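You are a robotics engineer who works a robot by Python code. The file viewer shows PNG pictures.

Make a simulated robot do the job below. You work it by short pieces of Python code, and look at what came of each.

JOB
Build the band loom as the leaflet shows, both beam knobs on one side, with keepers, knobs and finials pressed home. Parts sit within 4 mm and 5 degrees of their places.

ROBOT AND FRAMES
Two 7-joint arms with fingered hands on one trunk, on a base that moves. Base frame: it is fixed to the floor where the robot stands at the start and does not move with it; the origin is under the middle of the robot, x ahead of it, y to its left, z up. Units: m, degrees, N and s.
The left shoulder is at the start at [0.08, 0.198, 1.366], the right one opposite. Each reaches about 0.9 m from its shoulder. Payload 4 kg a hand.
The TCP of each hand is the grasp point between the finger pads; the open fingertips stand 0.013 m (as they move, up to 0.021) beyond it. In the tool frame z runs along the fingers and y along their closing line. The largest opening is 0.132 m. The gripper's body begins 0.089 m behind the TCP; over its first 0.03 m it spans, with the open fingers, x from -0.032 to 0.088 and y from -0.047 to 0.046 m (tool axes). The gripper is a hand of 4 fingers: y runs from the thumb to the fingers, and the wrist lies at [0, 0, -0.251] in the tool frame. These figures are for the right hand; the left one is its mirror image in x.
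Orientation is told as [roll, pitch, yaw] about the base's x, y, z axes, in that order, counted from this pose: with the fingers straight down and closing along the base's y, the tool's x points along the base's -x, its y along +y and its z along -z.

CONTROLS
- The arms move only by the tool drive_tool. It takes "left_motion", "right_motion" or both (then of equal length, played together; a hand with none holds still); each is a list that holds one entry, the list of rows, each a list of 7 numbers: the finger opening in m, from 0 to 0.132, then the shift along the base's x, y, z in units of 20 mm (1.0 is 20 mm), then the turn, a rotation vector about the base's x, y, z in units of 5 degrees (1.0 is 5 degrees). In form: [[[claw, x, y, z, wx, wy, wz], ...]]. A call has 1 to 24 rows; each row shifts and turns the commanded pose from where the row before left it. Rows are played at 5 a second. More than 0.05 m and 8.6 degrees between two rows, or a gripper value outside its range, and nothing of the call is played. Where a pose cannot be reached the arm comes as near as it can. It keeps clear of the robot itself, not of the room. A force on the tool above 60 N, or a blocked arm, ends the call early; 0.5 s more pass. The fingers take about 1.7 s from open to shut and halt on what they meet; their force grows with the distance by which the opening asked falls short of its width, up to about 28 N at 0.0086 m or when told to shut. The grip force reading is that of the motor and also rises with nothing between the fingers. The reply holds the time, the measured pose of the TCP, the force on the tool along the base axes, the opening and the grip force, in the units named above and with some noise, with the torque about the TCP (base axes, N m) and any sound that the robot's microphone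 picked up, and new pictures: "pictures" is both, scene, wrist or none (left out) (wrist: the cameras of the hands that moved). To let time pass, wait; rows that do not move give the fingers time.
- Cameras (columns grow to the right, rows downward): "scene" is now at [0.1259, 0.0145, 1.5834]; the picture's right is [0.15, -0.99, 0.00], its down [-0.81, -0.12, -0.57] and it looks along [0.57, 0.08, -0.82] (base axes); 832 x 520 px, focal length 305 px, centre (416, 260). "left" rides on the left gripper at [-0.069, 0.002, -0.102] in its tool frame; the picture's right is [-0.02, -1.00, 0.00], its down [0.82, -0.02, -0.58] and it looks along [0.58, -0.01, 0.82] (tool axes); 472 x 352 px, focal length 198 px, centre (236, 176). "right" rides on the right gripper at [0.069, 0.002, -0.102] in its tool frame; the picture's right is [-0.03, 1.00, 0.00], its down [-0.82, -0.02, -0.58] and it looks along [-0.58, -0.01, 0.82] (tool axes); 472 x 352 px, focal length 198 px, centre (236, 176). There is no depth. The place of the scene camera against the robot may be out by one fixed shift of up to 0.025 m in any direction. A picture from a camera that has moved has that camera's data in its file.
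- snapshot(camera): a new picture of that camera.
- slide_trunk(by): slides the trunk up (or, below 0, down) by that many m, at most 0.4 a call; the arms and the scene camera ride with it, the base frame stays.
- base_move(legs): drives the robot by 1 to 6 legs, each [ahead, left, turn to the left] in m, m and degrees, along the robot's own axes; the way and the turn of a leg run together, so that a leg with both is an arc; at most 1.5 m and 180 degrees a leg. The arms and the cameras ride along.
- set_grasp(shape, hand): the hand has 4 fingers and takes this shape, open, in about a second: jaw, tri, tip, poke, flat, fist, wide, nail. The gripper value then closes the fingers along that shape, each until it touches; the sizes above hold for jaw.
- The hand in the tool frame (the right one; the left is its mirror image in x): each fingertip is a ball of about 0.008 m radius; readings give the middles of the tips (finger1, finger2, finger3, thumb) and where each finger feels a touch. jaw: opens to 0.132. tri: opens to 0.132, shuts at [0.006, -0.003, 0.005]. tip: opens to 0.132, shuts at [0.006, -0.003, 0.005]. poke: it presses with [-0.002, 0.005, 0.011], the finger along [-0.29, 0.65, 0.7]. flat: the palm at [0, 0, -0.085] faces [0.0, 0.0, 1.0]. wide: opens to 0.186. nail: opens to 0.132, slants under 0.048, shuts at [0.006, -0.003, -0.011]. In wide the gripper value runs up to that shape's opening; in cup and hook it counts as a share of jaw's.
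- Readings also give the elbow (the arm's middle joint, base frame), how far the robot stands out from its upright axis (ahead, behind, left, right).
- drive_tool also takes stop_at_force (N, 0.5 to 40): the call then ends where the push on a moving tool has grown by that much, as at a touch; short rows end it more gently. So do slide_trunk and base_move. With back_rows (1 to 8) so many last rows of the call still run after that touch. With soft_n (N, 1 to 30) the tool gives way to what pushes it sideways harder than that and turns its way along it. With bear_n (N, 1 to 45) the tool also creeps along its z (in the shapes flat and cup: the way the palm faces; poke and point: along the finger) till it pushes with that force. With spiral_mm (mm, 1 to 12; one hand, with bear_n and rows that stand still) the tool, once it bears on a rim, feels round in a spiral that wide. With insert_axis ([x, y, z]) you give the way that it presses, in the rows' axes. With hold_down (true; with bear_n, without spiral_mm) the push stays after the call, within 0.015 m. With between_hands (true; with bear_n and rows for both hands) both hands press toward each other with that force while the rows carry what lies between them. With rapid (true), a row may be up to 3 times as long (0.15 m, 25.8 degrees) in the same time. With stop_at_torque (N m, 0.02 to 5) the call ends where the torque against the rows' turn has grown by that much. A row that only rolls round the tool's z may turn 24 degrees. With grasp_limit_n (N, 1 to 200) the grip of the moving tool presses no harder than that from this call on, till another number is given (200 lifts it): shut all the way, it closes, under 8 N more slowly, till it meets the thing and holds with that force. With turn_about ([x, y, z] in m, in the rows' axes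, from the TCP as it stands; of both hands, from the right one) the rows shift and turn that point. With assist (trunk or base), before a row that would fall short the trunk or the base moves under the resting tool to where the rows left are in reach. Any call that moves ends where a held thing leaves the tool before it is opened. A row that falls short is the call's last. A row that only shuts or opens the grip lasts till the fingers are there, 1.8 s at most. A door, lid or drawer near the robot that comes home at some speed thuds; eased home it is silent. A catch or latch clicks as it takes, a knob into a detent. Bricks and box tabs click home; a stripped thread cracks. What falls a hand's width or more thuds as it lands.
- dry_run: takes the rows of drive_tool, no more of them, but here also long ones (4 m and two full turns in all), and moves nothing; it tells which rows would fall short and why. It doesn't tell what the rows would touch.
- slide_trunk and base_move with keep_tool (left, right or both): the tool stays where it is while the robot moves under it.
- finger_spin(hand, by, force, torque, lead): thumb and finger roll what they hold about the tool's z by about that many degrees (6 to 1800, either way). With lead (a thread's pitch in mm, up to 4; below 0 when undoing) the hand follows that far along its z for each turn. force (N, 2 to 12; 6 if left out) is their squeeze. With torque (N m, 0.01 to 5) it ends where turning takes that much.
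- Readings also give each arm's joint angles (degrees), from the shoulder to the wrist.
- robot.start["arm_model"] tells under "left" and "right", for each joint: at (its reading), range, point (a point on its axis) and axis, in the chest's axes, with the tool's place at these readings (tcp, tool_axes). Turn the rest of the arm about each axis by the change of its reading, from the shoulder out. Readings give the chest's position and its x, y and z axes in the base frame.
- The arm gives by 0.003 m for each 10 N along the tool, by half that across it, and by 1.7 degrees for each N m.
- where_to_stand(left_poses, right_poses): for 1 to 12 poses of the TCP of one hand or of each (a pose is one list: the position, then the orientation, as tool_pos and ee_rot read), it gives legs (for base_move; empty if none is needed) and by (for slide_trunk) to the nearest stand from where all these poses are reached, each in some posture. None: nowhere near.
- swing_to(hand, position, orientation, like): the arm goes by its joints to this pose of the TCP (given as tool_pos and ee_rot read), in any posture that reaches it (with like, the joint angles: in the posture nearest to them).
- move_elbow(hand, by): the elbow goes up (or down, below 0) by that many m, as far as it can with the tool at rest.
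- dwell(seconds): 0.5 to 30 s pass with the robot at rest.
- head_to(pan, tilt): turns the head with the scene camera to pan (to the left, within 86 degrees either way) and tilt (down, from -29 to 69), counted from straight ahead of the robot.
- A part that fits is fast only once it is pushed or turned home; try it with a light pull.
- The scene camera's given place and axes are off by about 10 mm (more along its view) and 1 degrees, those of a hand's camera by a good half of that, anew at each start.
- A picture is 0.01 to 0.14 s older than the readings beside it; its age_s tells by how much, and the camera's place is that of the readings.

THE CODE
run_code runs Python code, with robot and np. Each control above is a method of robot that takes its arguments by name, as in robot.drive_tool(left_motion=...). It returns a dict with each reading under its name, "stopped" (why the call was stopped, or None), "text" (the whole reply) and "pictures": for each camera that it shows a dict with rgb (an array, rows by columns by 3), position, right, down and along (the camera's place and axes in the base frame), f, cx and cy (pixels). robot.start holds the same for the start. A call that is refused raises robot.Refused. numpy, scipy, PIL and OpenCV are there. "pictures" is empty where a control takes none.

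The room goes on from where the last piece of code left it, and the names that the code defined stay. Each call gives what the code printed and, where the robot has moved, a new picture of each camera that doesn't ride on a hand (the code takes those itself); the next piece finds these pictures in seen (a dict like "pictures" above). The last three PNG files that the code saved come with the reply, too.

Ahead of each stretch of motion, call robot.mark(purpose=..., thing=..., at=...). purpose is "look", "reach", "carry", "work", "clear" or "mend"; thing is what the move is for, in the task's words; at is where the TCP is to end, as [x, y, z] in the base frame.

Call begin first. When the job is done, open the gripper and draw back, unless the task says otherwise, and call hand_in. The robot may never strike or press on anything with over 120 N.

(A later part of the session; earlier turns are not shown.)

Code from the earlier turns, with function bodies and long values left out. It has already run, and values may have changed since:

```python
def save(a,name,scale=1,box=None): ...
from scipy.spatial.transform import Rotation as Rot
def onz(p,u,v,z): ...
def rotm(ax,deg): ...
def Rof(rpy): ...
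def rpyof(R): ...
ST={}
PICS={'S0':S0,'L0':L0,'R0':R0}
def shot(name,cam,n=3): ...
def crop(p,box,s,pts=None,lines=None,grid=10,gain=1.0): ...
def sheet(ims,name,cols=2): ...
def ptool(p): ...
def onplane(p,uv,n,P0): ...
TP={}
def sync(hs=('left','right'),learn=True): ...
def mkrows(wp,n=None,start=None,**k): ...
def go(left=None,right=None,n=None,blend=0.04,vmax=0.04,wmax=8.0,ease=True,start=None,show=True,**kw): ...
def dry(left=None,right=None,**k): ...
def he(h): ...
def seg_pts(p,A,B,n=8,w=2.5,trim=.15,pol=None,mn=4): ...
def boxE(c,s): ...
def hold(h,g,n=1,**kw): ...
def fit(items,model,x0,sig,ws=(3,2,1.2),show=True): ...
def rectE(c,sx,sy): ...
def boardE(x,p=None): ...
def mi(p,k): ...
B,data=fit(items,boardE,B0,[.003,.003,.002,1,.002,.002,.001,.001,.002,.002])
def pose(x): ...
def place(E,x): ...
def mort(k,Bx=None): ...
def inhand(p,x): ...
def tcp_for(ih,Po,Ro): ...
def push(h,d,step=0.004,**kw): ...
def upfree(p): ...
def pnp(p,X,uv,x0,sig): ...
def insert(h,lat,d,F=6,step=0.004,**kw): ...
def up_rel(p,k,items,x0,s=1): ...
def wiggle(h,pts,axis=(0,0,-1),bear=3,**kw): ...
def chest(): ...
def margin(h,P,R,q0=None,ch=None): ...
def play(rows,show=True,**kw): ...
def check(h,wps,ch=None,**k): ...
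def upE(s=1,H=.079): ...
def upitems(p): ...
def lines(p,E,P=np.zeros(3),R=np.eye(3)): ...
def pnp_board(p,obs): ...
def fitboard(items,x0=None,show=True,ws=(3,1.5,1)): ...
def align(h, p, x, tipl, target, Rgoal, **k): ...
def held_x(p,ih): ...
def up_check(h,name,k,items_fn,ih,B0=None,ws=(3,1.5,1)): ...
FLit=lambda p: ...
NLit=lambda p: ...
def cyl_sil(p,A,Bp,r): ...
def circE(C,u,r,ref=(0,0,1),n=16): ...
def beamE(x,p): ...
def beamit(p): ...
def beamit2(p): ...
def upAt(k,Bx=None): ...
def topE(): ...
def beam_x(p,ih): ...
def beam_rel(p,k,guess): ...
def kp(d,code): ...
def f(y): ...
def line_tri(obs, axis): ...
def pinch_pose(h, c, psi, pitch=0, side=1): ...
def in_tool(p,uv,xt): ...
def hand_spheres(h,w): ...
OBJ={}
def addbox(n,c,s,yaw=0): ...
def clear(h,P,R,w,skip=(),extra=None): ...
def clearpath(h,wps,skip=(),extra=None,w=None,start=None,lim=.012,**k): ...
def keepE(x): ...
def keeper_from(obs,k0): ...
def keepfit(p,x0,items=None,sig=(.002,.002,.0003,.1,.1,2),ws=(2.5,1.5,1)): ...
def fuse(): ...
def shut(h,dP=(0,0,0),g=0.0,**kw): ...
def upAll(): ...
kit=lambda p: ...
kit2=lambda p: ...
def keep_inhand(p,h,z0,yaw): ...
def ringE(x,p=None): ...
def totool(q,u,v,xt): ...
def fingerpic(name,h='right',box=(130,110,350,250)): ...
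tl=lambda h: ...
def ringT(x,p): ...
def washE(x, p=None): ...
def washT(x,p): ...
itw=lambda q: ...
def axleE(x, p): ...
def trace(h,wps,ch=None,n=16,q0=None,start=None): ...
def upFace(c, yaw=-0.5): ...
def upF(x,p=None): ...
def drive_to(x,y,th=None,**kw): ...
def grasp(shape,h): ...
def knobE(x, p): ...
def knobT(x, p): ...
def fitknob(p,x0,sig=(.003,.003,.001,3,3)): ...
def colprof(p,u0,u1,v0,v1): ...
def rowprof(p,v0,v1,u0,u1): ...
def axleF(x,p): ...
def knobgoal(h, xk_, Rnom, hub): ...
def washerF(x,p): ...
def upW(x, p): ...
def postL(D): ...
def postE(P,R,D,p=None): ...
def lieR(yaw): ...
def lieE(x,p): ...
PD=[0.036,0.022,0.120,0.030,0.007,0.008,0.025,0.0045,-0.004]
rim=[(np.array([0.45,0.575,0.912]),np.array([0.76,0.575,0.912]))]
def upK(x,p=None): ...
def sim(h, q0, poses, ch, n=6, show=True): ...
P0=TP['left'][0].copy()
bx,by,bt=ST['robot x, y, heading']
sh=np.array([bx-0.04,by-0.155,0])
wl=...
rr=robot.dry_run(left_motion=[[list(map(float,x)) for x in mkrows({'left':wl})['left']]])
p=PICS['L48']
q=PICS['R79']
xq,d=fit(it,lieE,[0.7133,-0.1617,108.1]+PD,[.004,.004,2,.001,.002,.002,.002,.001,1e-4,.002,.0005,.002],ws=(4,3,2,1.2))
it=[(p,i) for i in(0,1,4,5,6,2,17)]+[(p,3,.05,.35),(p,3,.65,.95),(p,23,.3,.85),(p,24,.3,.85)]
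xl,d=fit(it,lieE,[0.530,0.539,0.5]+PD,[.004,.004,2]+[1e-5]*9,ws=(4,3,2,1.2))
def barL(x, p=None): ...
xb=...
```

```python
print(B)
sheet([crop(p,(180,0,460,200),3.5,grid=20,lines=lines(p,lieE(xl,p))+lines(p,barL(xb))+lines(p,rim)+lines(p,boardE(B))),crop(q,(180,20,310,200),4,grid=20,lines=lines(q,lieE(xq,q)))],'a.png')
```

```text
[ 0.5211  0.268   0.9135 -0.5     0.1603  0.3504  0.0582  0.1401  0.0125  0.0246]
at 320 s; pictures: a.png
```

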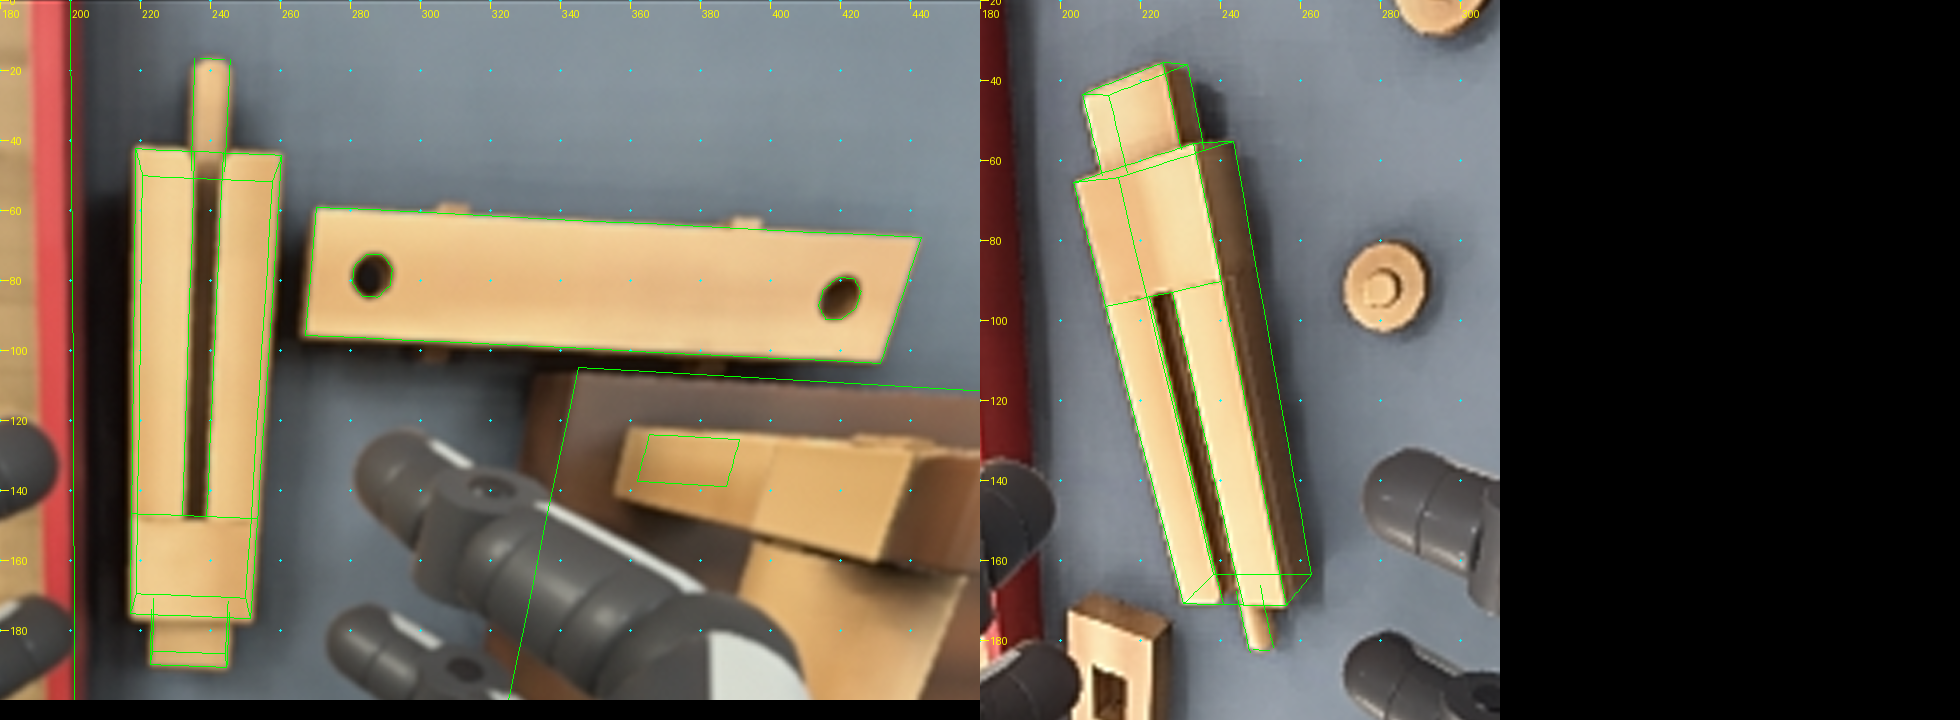

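```python
PD=[0.036,0.0218,0.1215,0.030,0.007,0.008,0.0235,0.0042,-0.003]
# hand-camera frames are used for the relative moves
TP['left']=ptool(PICS['L48']);TP['right']=ptool(PICS['R79']);print(TP['left'][0],TP['right'][0],ST['left_tool_pos'],ST['right_tool_pos'])
Rl=Rof([0,8,0.4]);Rr=Rof([0,0,108.7])
Pl_h=np.array([0.570,0.5395,0.930]);Pr_g=np.array([0.7004,-0.1191,0.9045])
wl=[(Pl_h+[0,0,0.025],Rl,0.041),(Pl_h,Rl,0.041)];wr=[(Pr_g+[-0.005,0,0.06],Rr,0.046),(Pr_g+[0,0,0.028],Rr,0.046)]
addbox('disc',[0.651,-0.135,0.894],[0.02,0.02,0.014])
clearpath('right',wr+[(Pr_g,Rr,0.046)]);dry(left=wl,right=wr)
robot.mark(purpose="reach",thing="slotted posts",at=[0.570,0.5285,0.9055])
r=go(left=wl,right=wr,n=7)
p=shot('L49','left',3);q=shot('R80','right',3);print(ST['left_fingertips'])
it=[(p,i,.3,.95) for i in(0,1,4,5)]+[(p,6),(p,3,.05,.35),(p,3,.65,.95)]
xl2,d=fit(it,lieE,list(xl[:3])+PD,[.003,.003,1]+[1e-5]*9,ws=(4,3,2,1.2),show=False);print(xl2[:3],xl2[:2]-ptool(p)[0][:2])
it=[(q,i,.05,.6) for i in(0,1,4,5)]+[(q,6),(q,2),(q,17)]
xq2,d=fit(it,lieE,list(xq[:3])+PD,[.003,.003,1]+[1e-5]*9,ws=(4,3,2,1.2),show=False);print(xq2[:3])
sheet([crop(p,(130,20,350,240),3.5,grid=20,lines=lines(p,lieE(xl2,p))+lines(p,[(np.array([0.45,0.5773,0.912]),np.array([0.76,0.5773,0.912]))])),crop(q,(130,20,350,240),3.5,grid=20,lines=lines(q,lieE(xq2,q)))],'a.png')
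```

```text
[0.5597 0.5394 0.9854] [ 0.6424 -0.1054  0.9982] [0.5607, 0.538, 0.9843] [0.6428, -0.1068, 0.9975]
clearance right {'floor': 4.5, 'disc': 4.1}
6 rows; every row is in reach
left fingertips at the last pose, as now bent (base frame): [[0.587, 0.572, 0.922], [0.551, 0.572, 0.927], [0.551, 0.505, 0.926], [0.588, 0.506, 0.922]]
right fingertips at the last pose, as now bent (base frame): [[0.673, -0.147, 0.928], [0.662, -0.113, 0.927], [0.724, -0.092, 0.928], [0.735, -0.126, 0.928]]
t 321.7 stopped: None base [0.0384, 0.1563, -0.3] chest [0.0427, 0.1546, 1.2733]
  left [0.5691, 0.5394, 0.9284] [-0.2, 7.9, 0.6] F [-0.1, 0.3, 0.8] T [0.02, -0.03, 0.01] w 0.041 g 0.2 q [21.9, 15.7, 62.5, 31.2, 66.8, -158.9, 137.6]
  right [0.6998, -0.1182, 0.9317] [0.2, 0.1, 108.8] F [-0.1, 0.6, -0.3] T [-0.04, 0.02, 0.02] w 0.0463 g 0.1 q [7.0, 39.2, 40.2, 24.4, 132.7, 130.4, -73.3]
   exact left [0.5693 0.5396 0.9298] [-0.39  7.8   0.64]
   exact right [ 0.6995 -0.1173  0.9322] [  0.01  -0.   108.76]
   > stops so far: 2
[[-0.0175, 0.0279, 0.0052], [0.0174, 0.0292, 0.0052], [0.0178, -0.0275, 0.0047], [-0.0191, -0.0281, 0.0049]]
[0.5279 0.5399 0.5202] [-0.0414  0.0003]
[  0.7139  -0.1617 108.4744]
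at 322 s; pictures: scene, a.png
```

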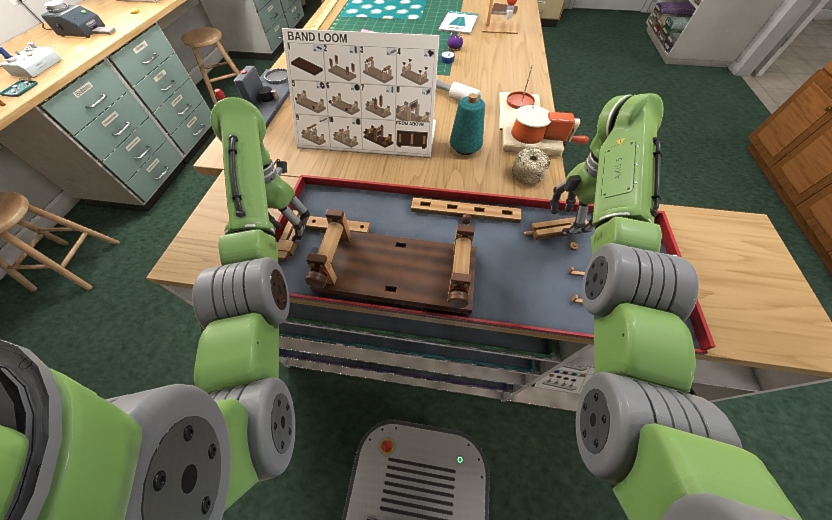

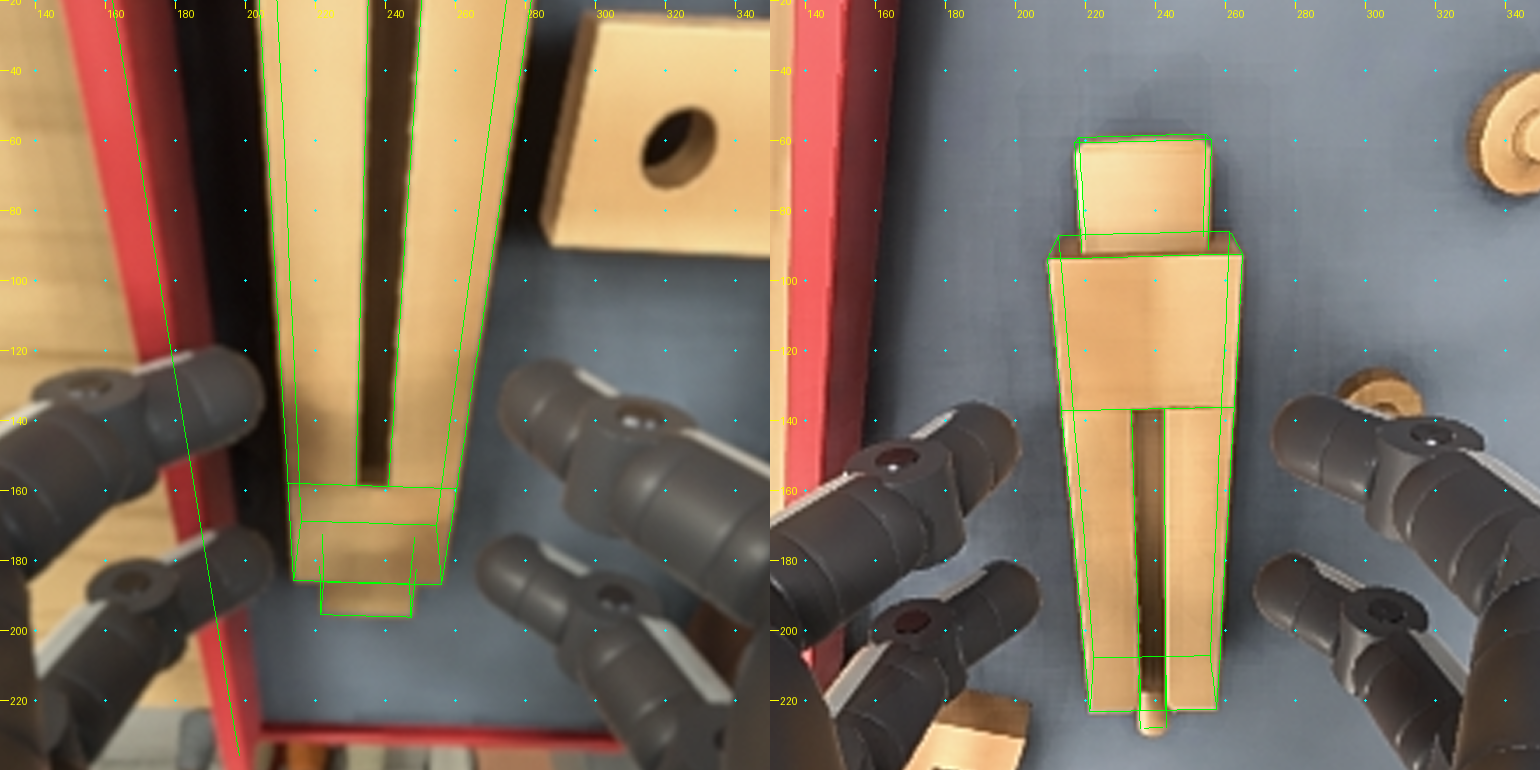

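```python
L=[(0,-0.0008,-0.005),(0,-0.0004,-0.004),(0,-0.003,-0.003),(0,-0.003,-0.004),(0,-0.0025,-0.004),(0,-0.002,-0.0035)]
Rr_=[(0.0001,-0.0002,-0.0046)]*6
r=play({'left':[[0.041]+list(np.array(d)/.02)+[0,0,0] for d in L],'right':[[0.046]+list(np.array(d)/.02)+[0,0,0] for d in Rr_]},stop_at_force=7)
p=shot('L50','left',2)
crop(p,(130,0,350,240),4.5,grid=20).save('a.png')
```

```text
t 323.5 stopped: stopped in row 6 (left hand): the force on the tool changed by as much as was asked; the commanded pose now lies on the row's line, as far along as the tool got base [0.0384, 0.1562, -0.3] chest [0.0421, 0.1531, 1.2735]
  left [0.5712, 0.5298, 0.915] [0.1, 7.7, 0.4] F [0.6, -2.1, 3.0] T [0.09, -0.02, -0.03] w 0.0403 g 0.1 q [20.7, 14.3, 60.2, 34.3, 64.0, -156.0, 135.9]
  right [0.6981, -0.1209, 0.9112] [-0.1, 0.0, 108.8] F [-0.5, 0.9, 0.0] T [0.02, -0.01, 0.02] w 0.0463 g 0.2 q [7.2, 38.6, 37.5, 25.9, 134.7, 127.3, -71.4]
   exact left [0.57   0.5292 0.9141] [0.11 7.69 0.53]
   exact right [ 0.6994 -0.1196  0.9114] [ -0.02   0.07 108.72]
   > left_touch: [[-0.0194, 0.0454, -0.003], -, -, -]
   > stops so far: 2
at 323 s; pictures: scene, a.png
```

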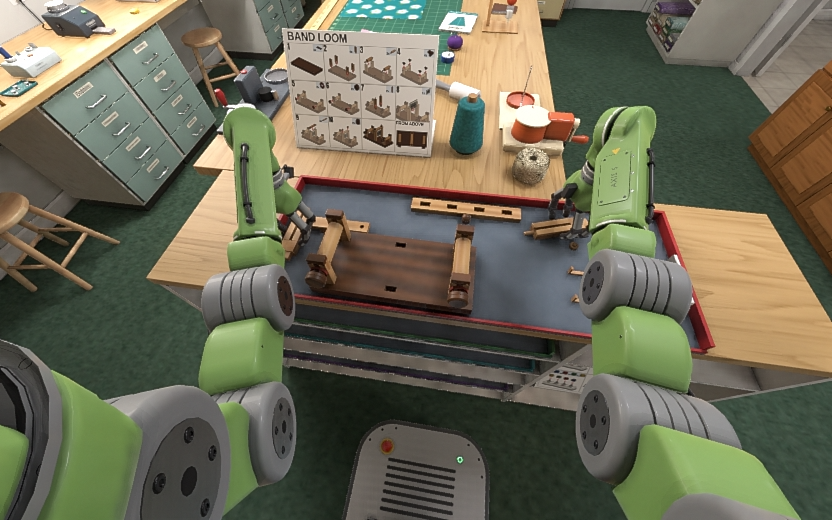

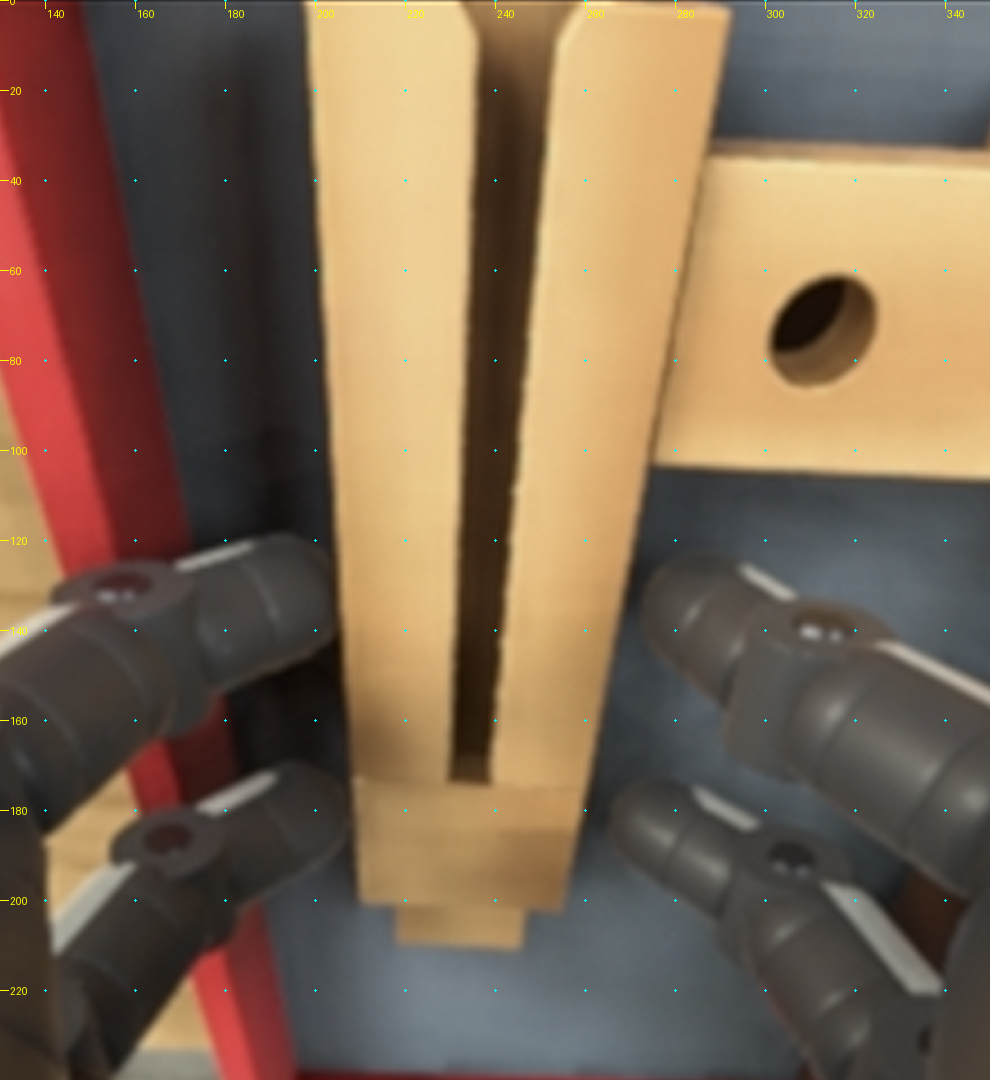

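```python
L=[(0,-0.002,0.0003),(0,-0.0012,-0.003),(0,-0.0005,-0.003),(0,0,-0.0028)]
r=play({'left':[[0.041]+list(np.array(d)/.02)+[0,0,0] for d in L],'right':[[0.046,0,0,-0.0017/.02,0,0,0]]*4},stop_at_force=7)
if not r['stopped']:
    r=play({'left':[[0.037,0,0,0,0,0,0],[0,0,0,0,0,0,0]],'right':[[0.042,0,0,0,0,0,0],[0,0,0,0,0,0,0]]},grasp_limit_n=200)
    print(ST['left_fingertips'],ST['right_fingertips'])
p=shot('L51','left',2);q=shot('R81','right',2)
sheet([crop(p,(130,0,350,240),3.5,grid=20),crop(q,(130,20,350,260),3.5,grid=20)],'a.png')
```

```text
t 324.9 stopped: stopped in row 4 (left hand): the force on the tool changed by as much as was asked; the commanded pose now lies on the row's line, as far along as the tool got base [0.0384, 0.1563, -0.3] chest [0.0422, 0.1531, 1.2734]
  left [0.5706, 0.5277, 0.913] [0.5, 7.7, 0.5] F [0.6, -1.5, 3.0] T [0.12, -0.04, -0.04] w 0.041 g 0.1 q [20.4, 13.9, 60.6, 34.2, 63.4, -155.6, 135.8]
  right [0.6983, -0.1192, 0.9061] [-0.1, -0.1, 108.8] F [1.0, -0.6, -0.2] T [0.01, -0.01, 0.0] w 0.0463 g 0.1 q [7.2, 38.6, 36.8, 26.2, 135.2, 126.5, -70.9]
   exact left [0.5704 0.5269 0.9145] [0.44 7.7  0.54]
   exact right [ 0.6999 -0.1194  0.9067] [ -0.09   0.12 108.69]
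   > left_touch: [[-0.0189, 0.0471, -0.0032], -, -, -]
   > stops so far: 2
at 325 s; pictures: scene, a.png
```

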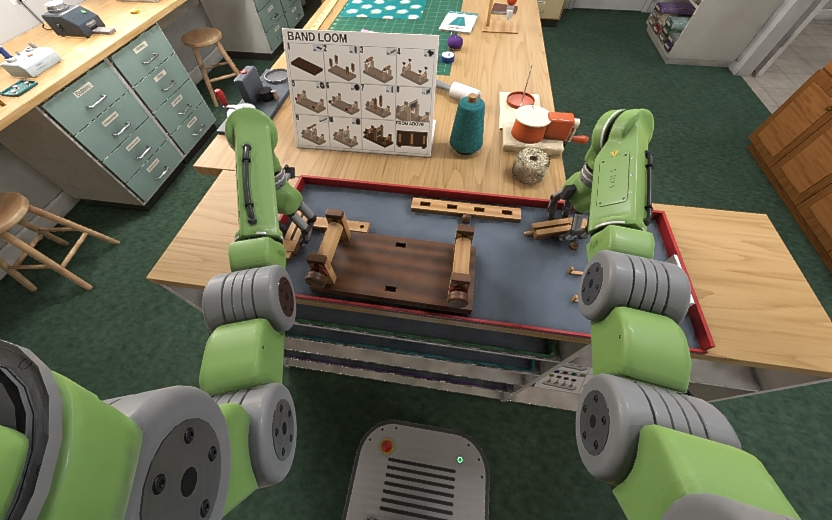

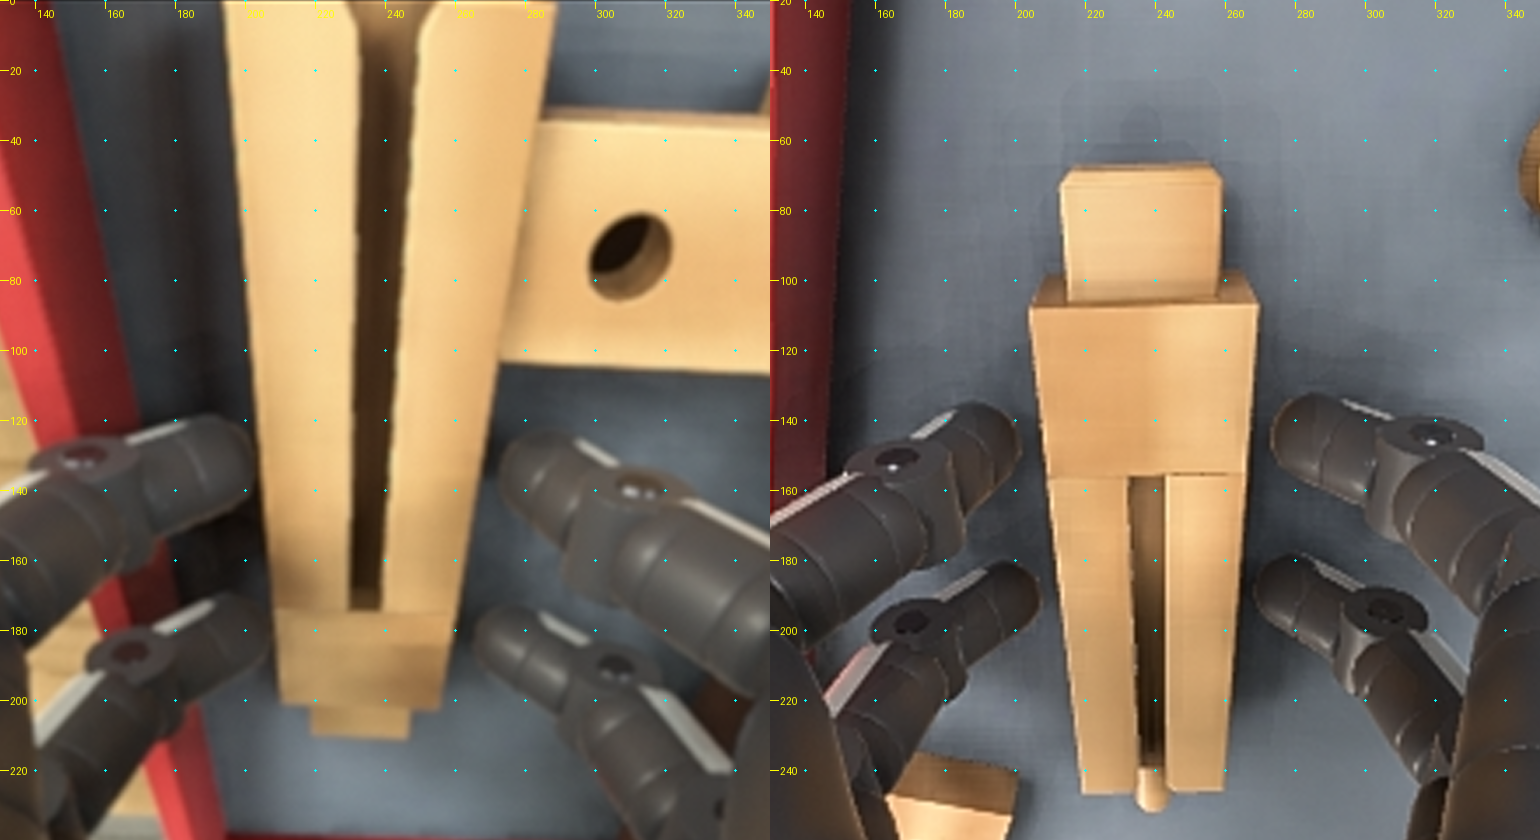

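```python
L=[(0,-0.003,0.0003),(0,-0.0022,-0.002),(0,-0.0006,-0.003),(0,0,-0.003)]
r=play({'left':[[0.041]+list(np.array(d)/.02)+[0,0,0] for d in L],'right':[[0.046,0,0,-0.0004/.02,0,0,0]]*4},stop_at_force=8)
if not r['stopped']:
    r=play({'left':[[0.037,0,0.05,0,0,0,0],[0,0,0,0,0,0,0]],'right':[[0.042,0,0,0,0,0,0],[0,0,0,0,0,0,0]]},grasp_limit_n=200)
    print(ST['left_fingertips'],ST['right_fingertips'])
p=shot('L52','left',2);q=shot('R82','right',2)
sheet([crop(p,(130,0,350,240),3.5,grid=20),crop(q,(130,20,350,260),3.5,grid=20)],'a.png')
```

```text
t 326.2 stopped: None base [0.0384, 0.1563, -0.3] chest [0.0421, 0.1534, 1.2732]
  left [0.5713, 0.5222, 0.9043] [0.0, 7.8, 0.5] F [-0.5, 1.0, 2.7] T [0.09, -0.04, 0.01] w 0.0413 g 0.2 q [19.9, 13.3, 59.8, 34.8, 62.7, -154.2, 135.3]
  right [0.6985, -0.1194, 0.9059] [-0.1, 0.0, 108.8] F [0.6, 0.8, 0.6] T [-0.01, 0.02, -0.02] w 0.0463 g 0.1 q [7.2, 38.7, 36.6, 26.2, 135.3, 126.3, -70.9]
   exact left [0.571  0.5209 0.9039] [-0.12  7.75  0.5 ]
   exact right [ 0.7002 -0.1196  0.9065] [ -0.1    0.15 108.69]
   > left_touch: [[-0.0227, 0.0284, 0.0139], -, -, -]
   > stops so far: 2
t 328.4 stopped: None base [0.0384, 0.1563, -0.3] chest [0.0417, 0.1533, 1.2725]
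  left [0.5718, 0.5224, 0.9037] [-0.1, 7.8, 0.4] F [-0.2, 0.1, 0.1] T [0.0, -0.04, 0.03] w 0.0327 g 28.0 q [19.9, 13.4, 59.7, 34.8, 62.8, -154.1, 135.2]
  right [0.6983, -0.1195, 0.9058] [-0.1, 0.0, 108.8] F [-0.1, -0.2, 0.1] T [-0.02, -0.01, -0.01] w 0.0326 g 28.6 q [7.2, 38.5, 36.9, 26.2, 135.2, 126.5, -71.0]
   exact left [0.5702 0.5206 0.9045] [-0.26  7.88  0.54]
   exact right [ 0.7    -0.1196  0.9063] [ -0.08   0.16 108.69]
   > left_touch: [[-0.0196, 0.0198, 0.0044], [0.0186, 0.0179, 0.0036], [0.0187, -0.0183, 0.0041], [-0.0167, -0.018, 0.0039]]
   > right_touch: [[0.017, 0.0198, 0.0038], [-0.0183, 0.0176, 0.005], [-0.018, -0.0184, 0.0032], [0.0182, -0.017, 0.0038]]
   > stops so far: 2
[[-0.017, 0.0244, 0.0035], [0.0181, 0.0229, 0.0039], [0.0179, -0.0226, 0.0042], [-0.0191, -0.0211, 0.0033]] [[0.0181, 0.023, 0.0045], [-0.0183, 0.0228, 0.0045], [-0.0179, -0.0221, 0.0044], [0.0186, -0.0222, 0.0042]]
at 328 s; pictures: scene, a.png
```

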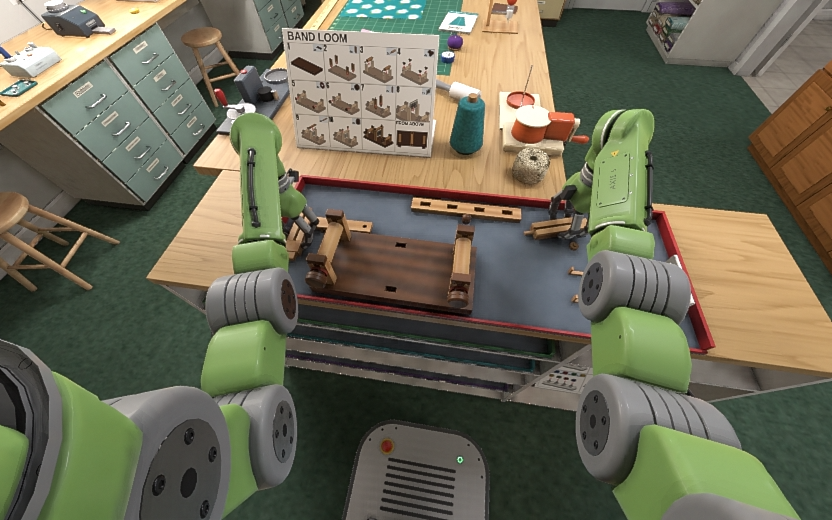

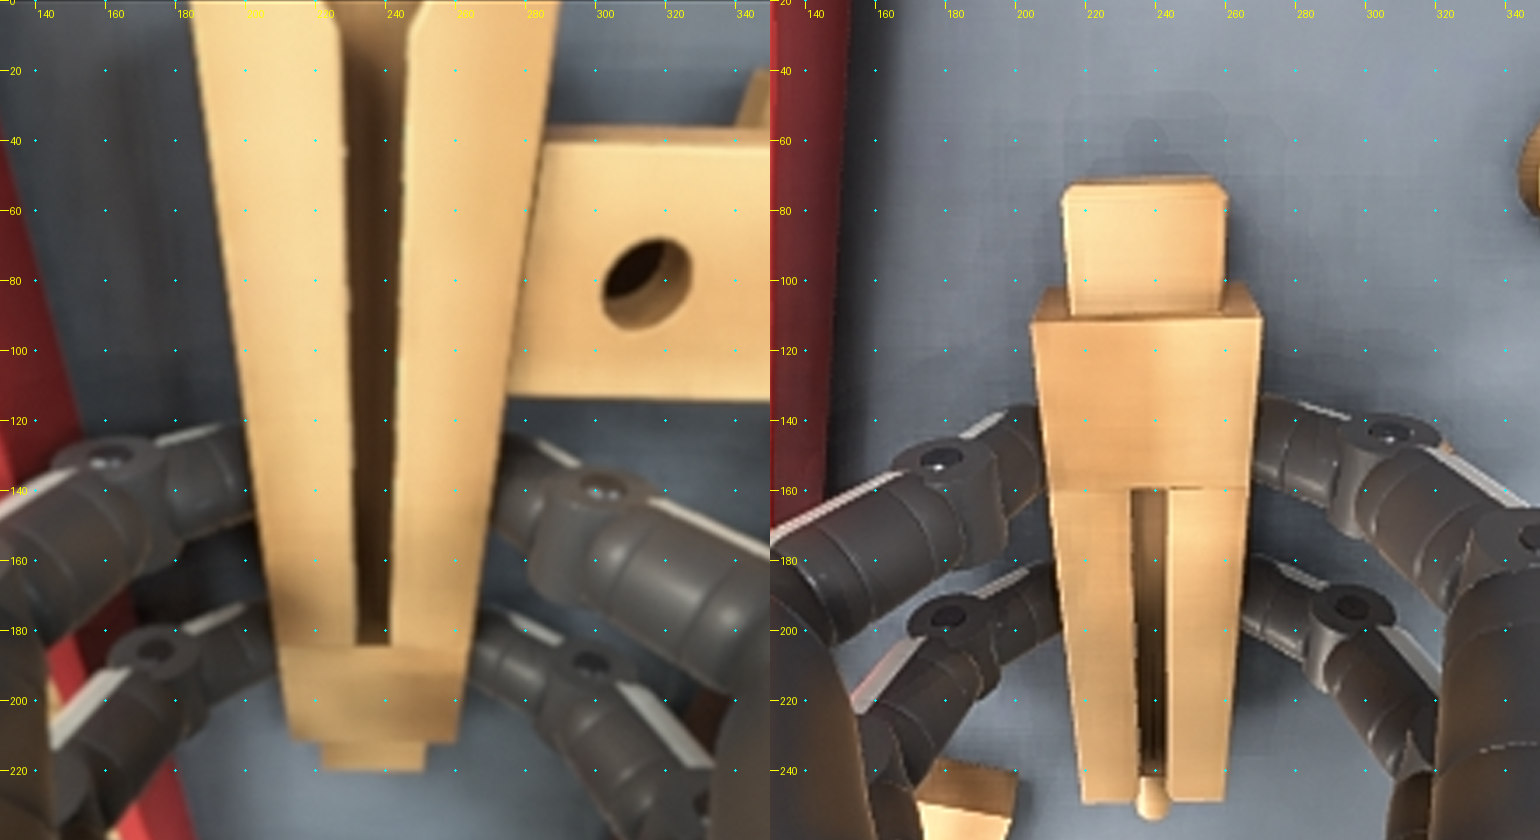

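```python
p=PICS['L52'];q=PICS['R82']
def postX(x,p): P,R=pose(x);return postE(P,R,PD,p)
def x6(P,R): return np.r_[P,np.degrees(Rot.from_matrix(R).as_rotvec())]
def postT(ih):
    # model with small changes of an in-hand pose: x = shift (tool frame), turn (tool frame, about the TCP)
    def f(x,p):
        P,R=ptool(p);dR=Rot.from_rotvec(np.radians(x[3:])).as_matrix();return postE(P+R@(dR@ih[0]+x[:3]),R@dR@ih[1],PD,p)
    return f
def fitpost(p,ih,it,sig=(.002,.002,.002,2,2,2),ws=(3,2,1.2)):
    x,d=fit(it,postT(ih),np.zeros(6),sig,ws=ws);dR=Rot.from_rotvec(np.radians(x[3:])).as_matrix();return (dR@ih[0]+x[:3],dR@ih[1])
def drawpost(p,ih): return lines(p,postT(ih)(np.zeros(6),p))
ihL=inhand(p,x6([0.5275,0.5212,0.898],lieR(0.5)))
itL=lambda p:[(p,0,.03,.9),(p,1,.03,.9),(p,0,.55,.9),(p,1,.55,.9),(p,4,.05,.85),(p,5,.05,.85),(p,6),(p,2),(p,17),(p,15),(p,16)]
ihL=fitpost(p,ihL,itL(p));print(ihL)
ihR=inhand(q,x6([0.7145,-0.1617,0.898],lieR(108.6)))
itR=lambda q:[(q,0),(q,1),(q,4),(q,5),(q,6),(q,2),(q,17),(q,15),(q,16),(q,3,.05,.35),(q,3,.65,.95)]
ihR=fitpost(q,ihR,itR(q));print(ihR)
sheet([crop(p,(150,0,320,240),4,grid=20,lines=drawpost(p,ihL)),crop(q,(150,40,320,280),4,grid=20,lines=drawpost(q,ihR))],'a.png')
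fuse()
Rfar=rotm([0,0,1],180-0.5)   # slot toward the robot
Pg,Rg=tcp_for(ihL,mort('FM')+[0,0,0.018+0.012],Rfar);print(Pg,rpyof(Rg))
P0,R0=TP['left']
wl=[(P0+[0,0.002,0.045],None,None),(np.array([0.575,0.50,1.03]),Rof([0,-35,0]),None),(np.array([0.575,0.40,1.095]),Rof([0,-62,0]),None),(np.array([Pg[0],0.28,1.085]),Rg,None),(Pg+[0,0,0.03],Rg,None),(Pg,Rg,None)]
exL=np.array([np.r_[ihL[0]+ihL[1]@[0,y,z],0.013] for z in np.linspace(-0.008,0.135,10) for y in(-.007,.007)])
OBJ.pop('post2',None);clearpath('left',wl,extra=exL,w=0.036,skip=('floor','bar','leftrim'),lim=0.03)
trace('left',wl,n=12);dry(left=wl)
```

```text
fit [-0.0001 -0.0002 -0.0004 -0.1857 -0.0271 -2.0874] 
 sd [0.0003 0.0001 0.0003 0.7069 0.1778 0.1269] 
 res [(0, -0.08), (1, 0.04), (0, -0.07), (1, -0.07), (4, 0.59), (5, -0.52), (6, 0.15), (2, -0.16), (17, 0.04), (15, 0.06), (16, -0.07)]
(array([ 0.0412, -0.0006,  0.0119]), array([[ 0.1372, -0.0357, -0.9899],
       [-0.0127, -0.9993,  0.0342],
       [-0.9905,  0.0078, -0.1375]]))
fit [-0.0012  0.0004 -0.0017 -0.0847  0.4278  0.3883] 
 sd [0.0001 0.0001 0.0002 0.6281 0.161  0.0849] 
 res [(0, 0.05), (1, -0.09), (4, 0.31), (5, -0.2), (6, -0.3), (2, 0.15), (17, -0.03), (15, 0.16), (16, -0.05), (3, 0.02), (3, 0.02)]
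(array([0.0433, 0.0005, 0.0064]), array([[-0.0047,  0.0083, -1.    ],
       [-0.0029, -1.    , -0.0083],
       [-1.    ,  0.0028,  0.0047]]))
[0.573  0.2667 0.986 ] [ 13.9791 -81.8518 -15.0691]
clearance left {'board': 9.0, 'upFL': 22.0, 'beamL': 23.6, 'kpFL': 14.2}
[0.571 0.522 0.936] [  20.   15.   66.   28.   66. -158.  139.] 0.0 j3 [0.16 0.36 1.11] j4 [0.32 0.42 1.12]
[0.572 0.518 0.967] [  21.    6.   74.   36.   68. -157.  138.] 0.0 j3 [0.14 0.36 1.11] j4 [0.3  0.42 1.11]
[0.573 0.512 0.987] [  23.   -4.   76.   53.   67. -150.  133.] 0.0 j3 [0.11 0.35 1.1 ] j4 [0.27 0.41 1.09]
[0.574 0.505 1.008] [  24.  -11.   73.   70.   65. -141.  127.] 0.0 j3 [0.09 0.34 1.11] j4 [0.24 0.4  1.06]
[0.575 0.494 1.026] [  25.  -17.   69.   85.   62. -130.  120.] 0.0 j3 [0.08 0.33 1.11] j4 [0.22 0.39 1.04]
[0.575 0.457 1.058] [  22.  -23.   65.  100.   56. -119.  117.] 0.0 j3 [0.06 0.33 1.12] j4 [0.19 0.38 1.02]
[0.575 0.414 1.084] [  15.  -28.   57.  113.   45. -103.  113.] 0.0 j3 [0.05 0.33 1.12] j4 [0.16 0.36 1.  ]
[0.574 0.363 1.092] [  4. -32.  48. 123.  28. -84. 111.] 0.0 j3 [0.03 0.34 1.13] j4 [0.11 0.35 0.98]
[0.573 0.307 1.086] [-11. -33.  37. 127.   4. -63. 115.] 0.0 j3 [0.03 0.37 1.13] j4 [0.08 0.36 0.97]
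[0.573 0.274 1.054] [-19. -32.  29. 125. -14. -50. 125.] 0.0 j3 [0.04 0.38 1.13] j4 [0.06 0.37 0.96]
[0.573 0.267 1.007] [-21. -31.  23. 121. -25. -42. 132.] 0.0 j3 [0.04 0.38 1.13] j4 [0.05 0.38 0.96]
[0.573 0.267 0.986] [-21. -31.  20. 120. -29. -39. 135.] 0.0 j3 [0.04 0.38 1.13] j4 [0.04 0.38 0.96]
17 rows; every row is in reach
left fingertips at the last pose, as now bent (base frame): [[0.578, 0.291, 1.004], [0.573, 0.292, 0.969], [0.573, 0.247, 0.967], [0.578, 0.246, 1.004]]
at 328 s; pictures: scene, a.png
```

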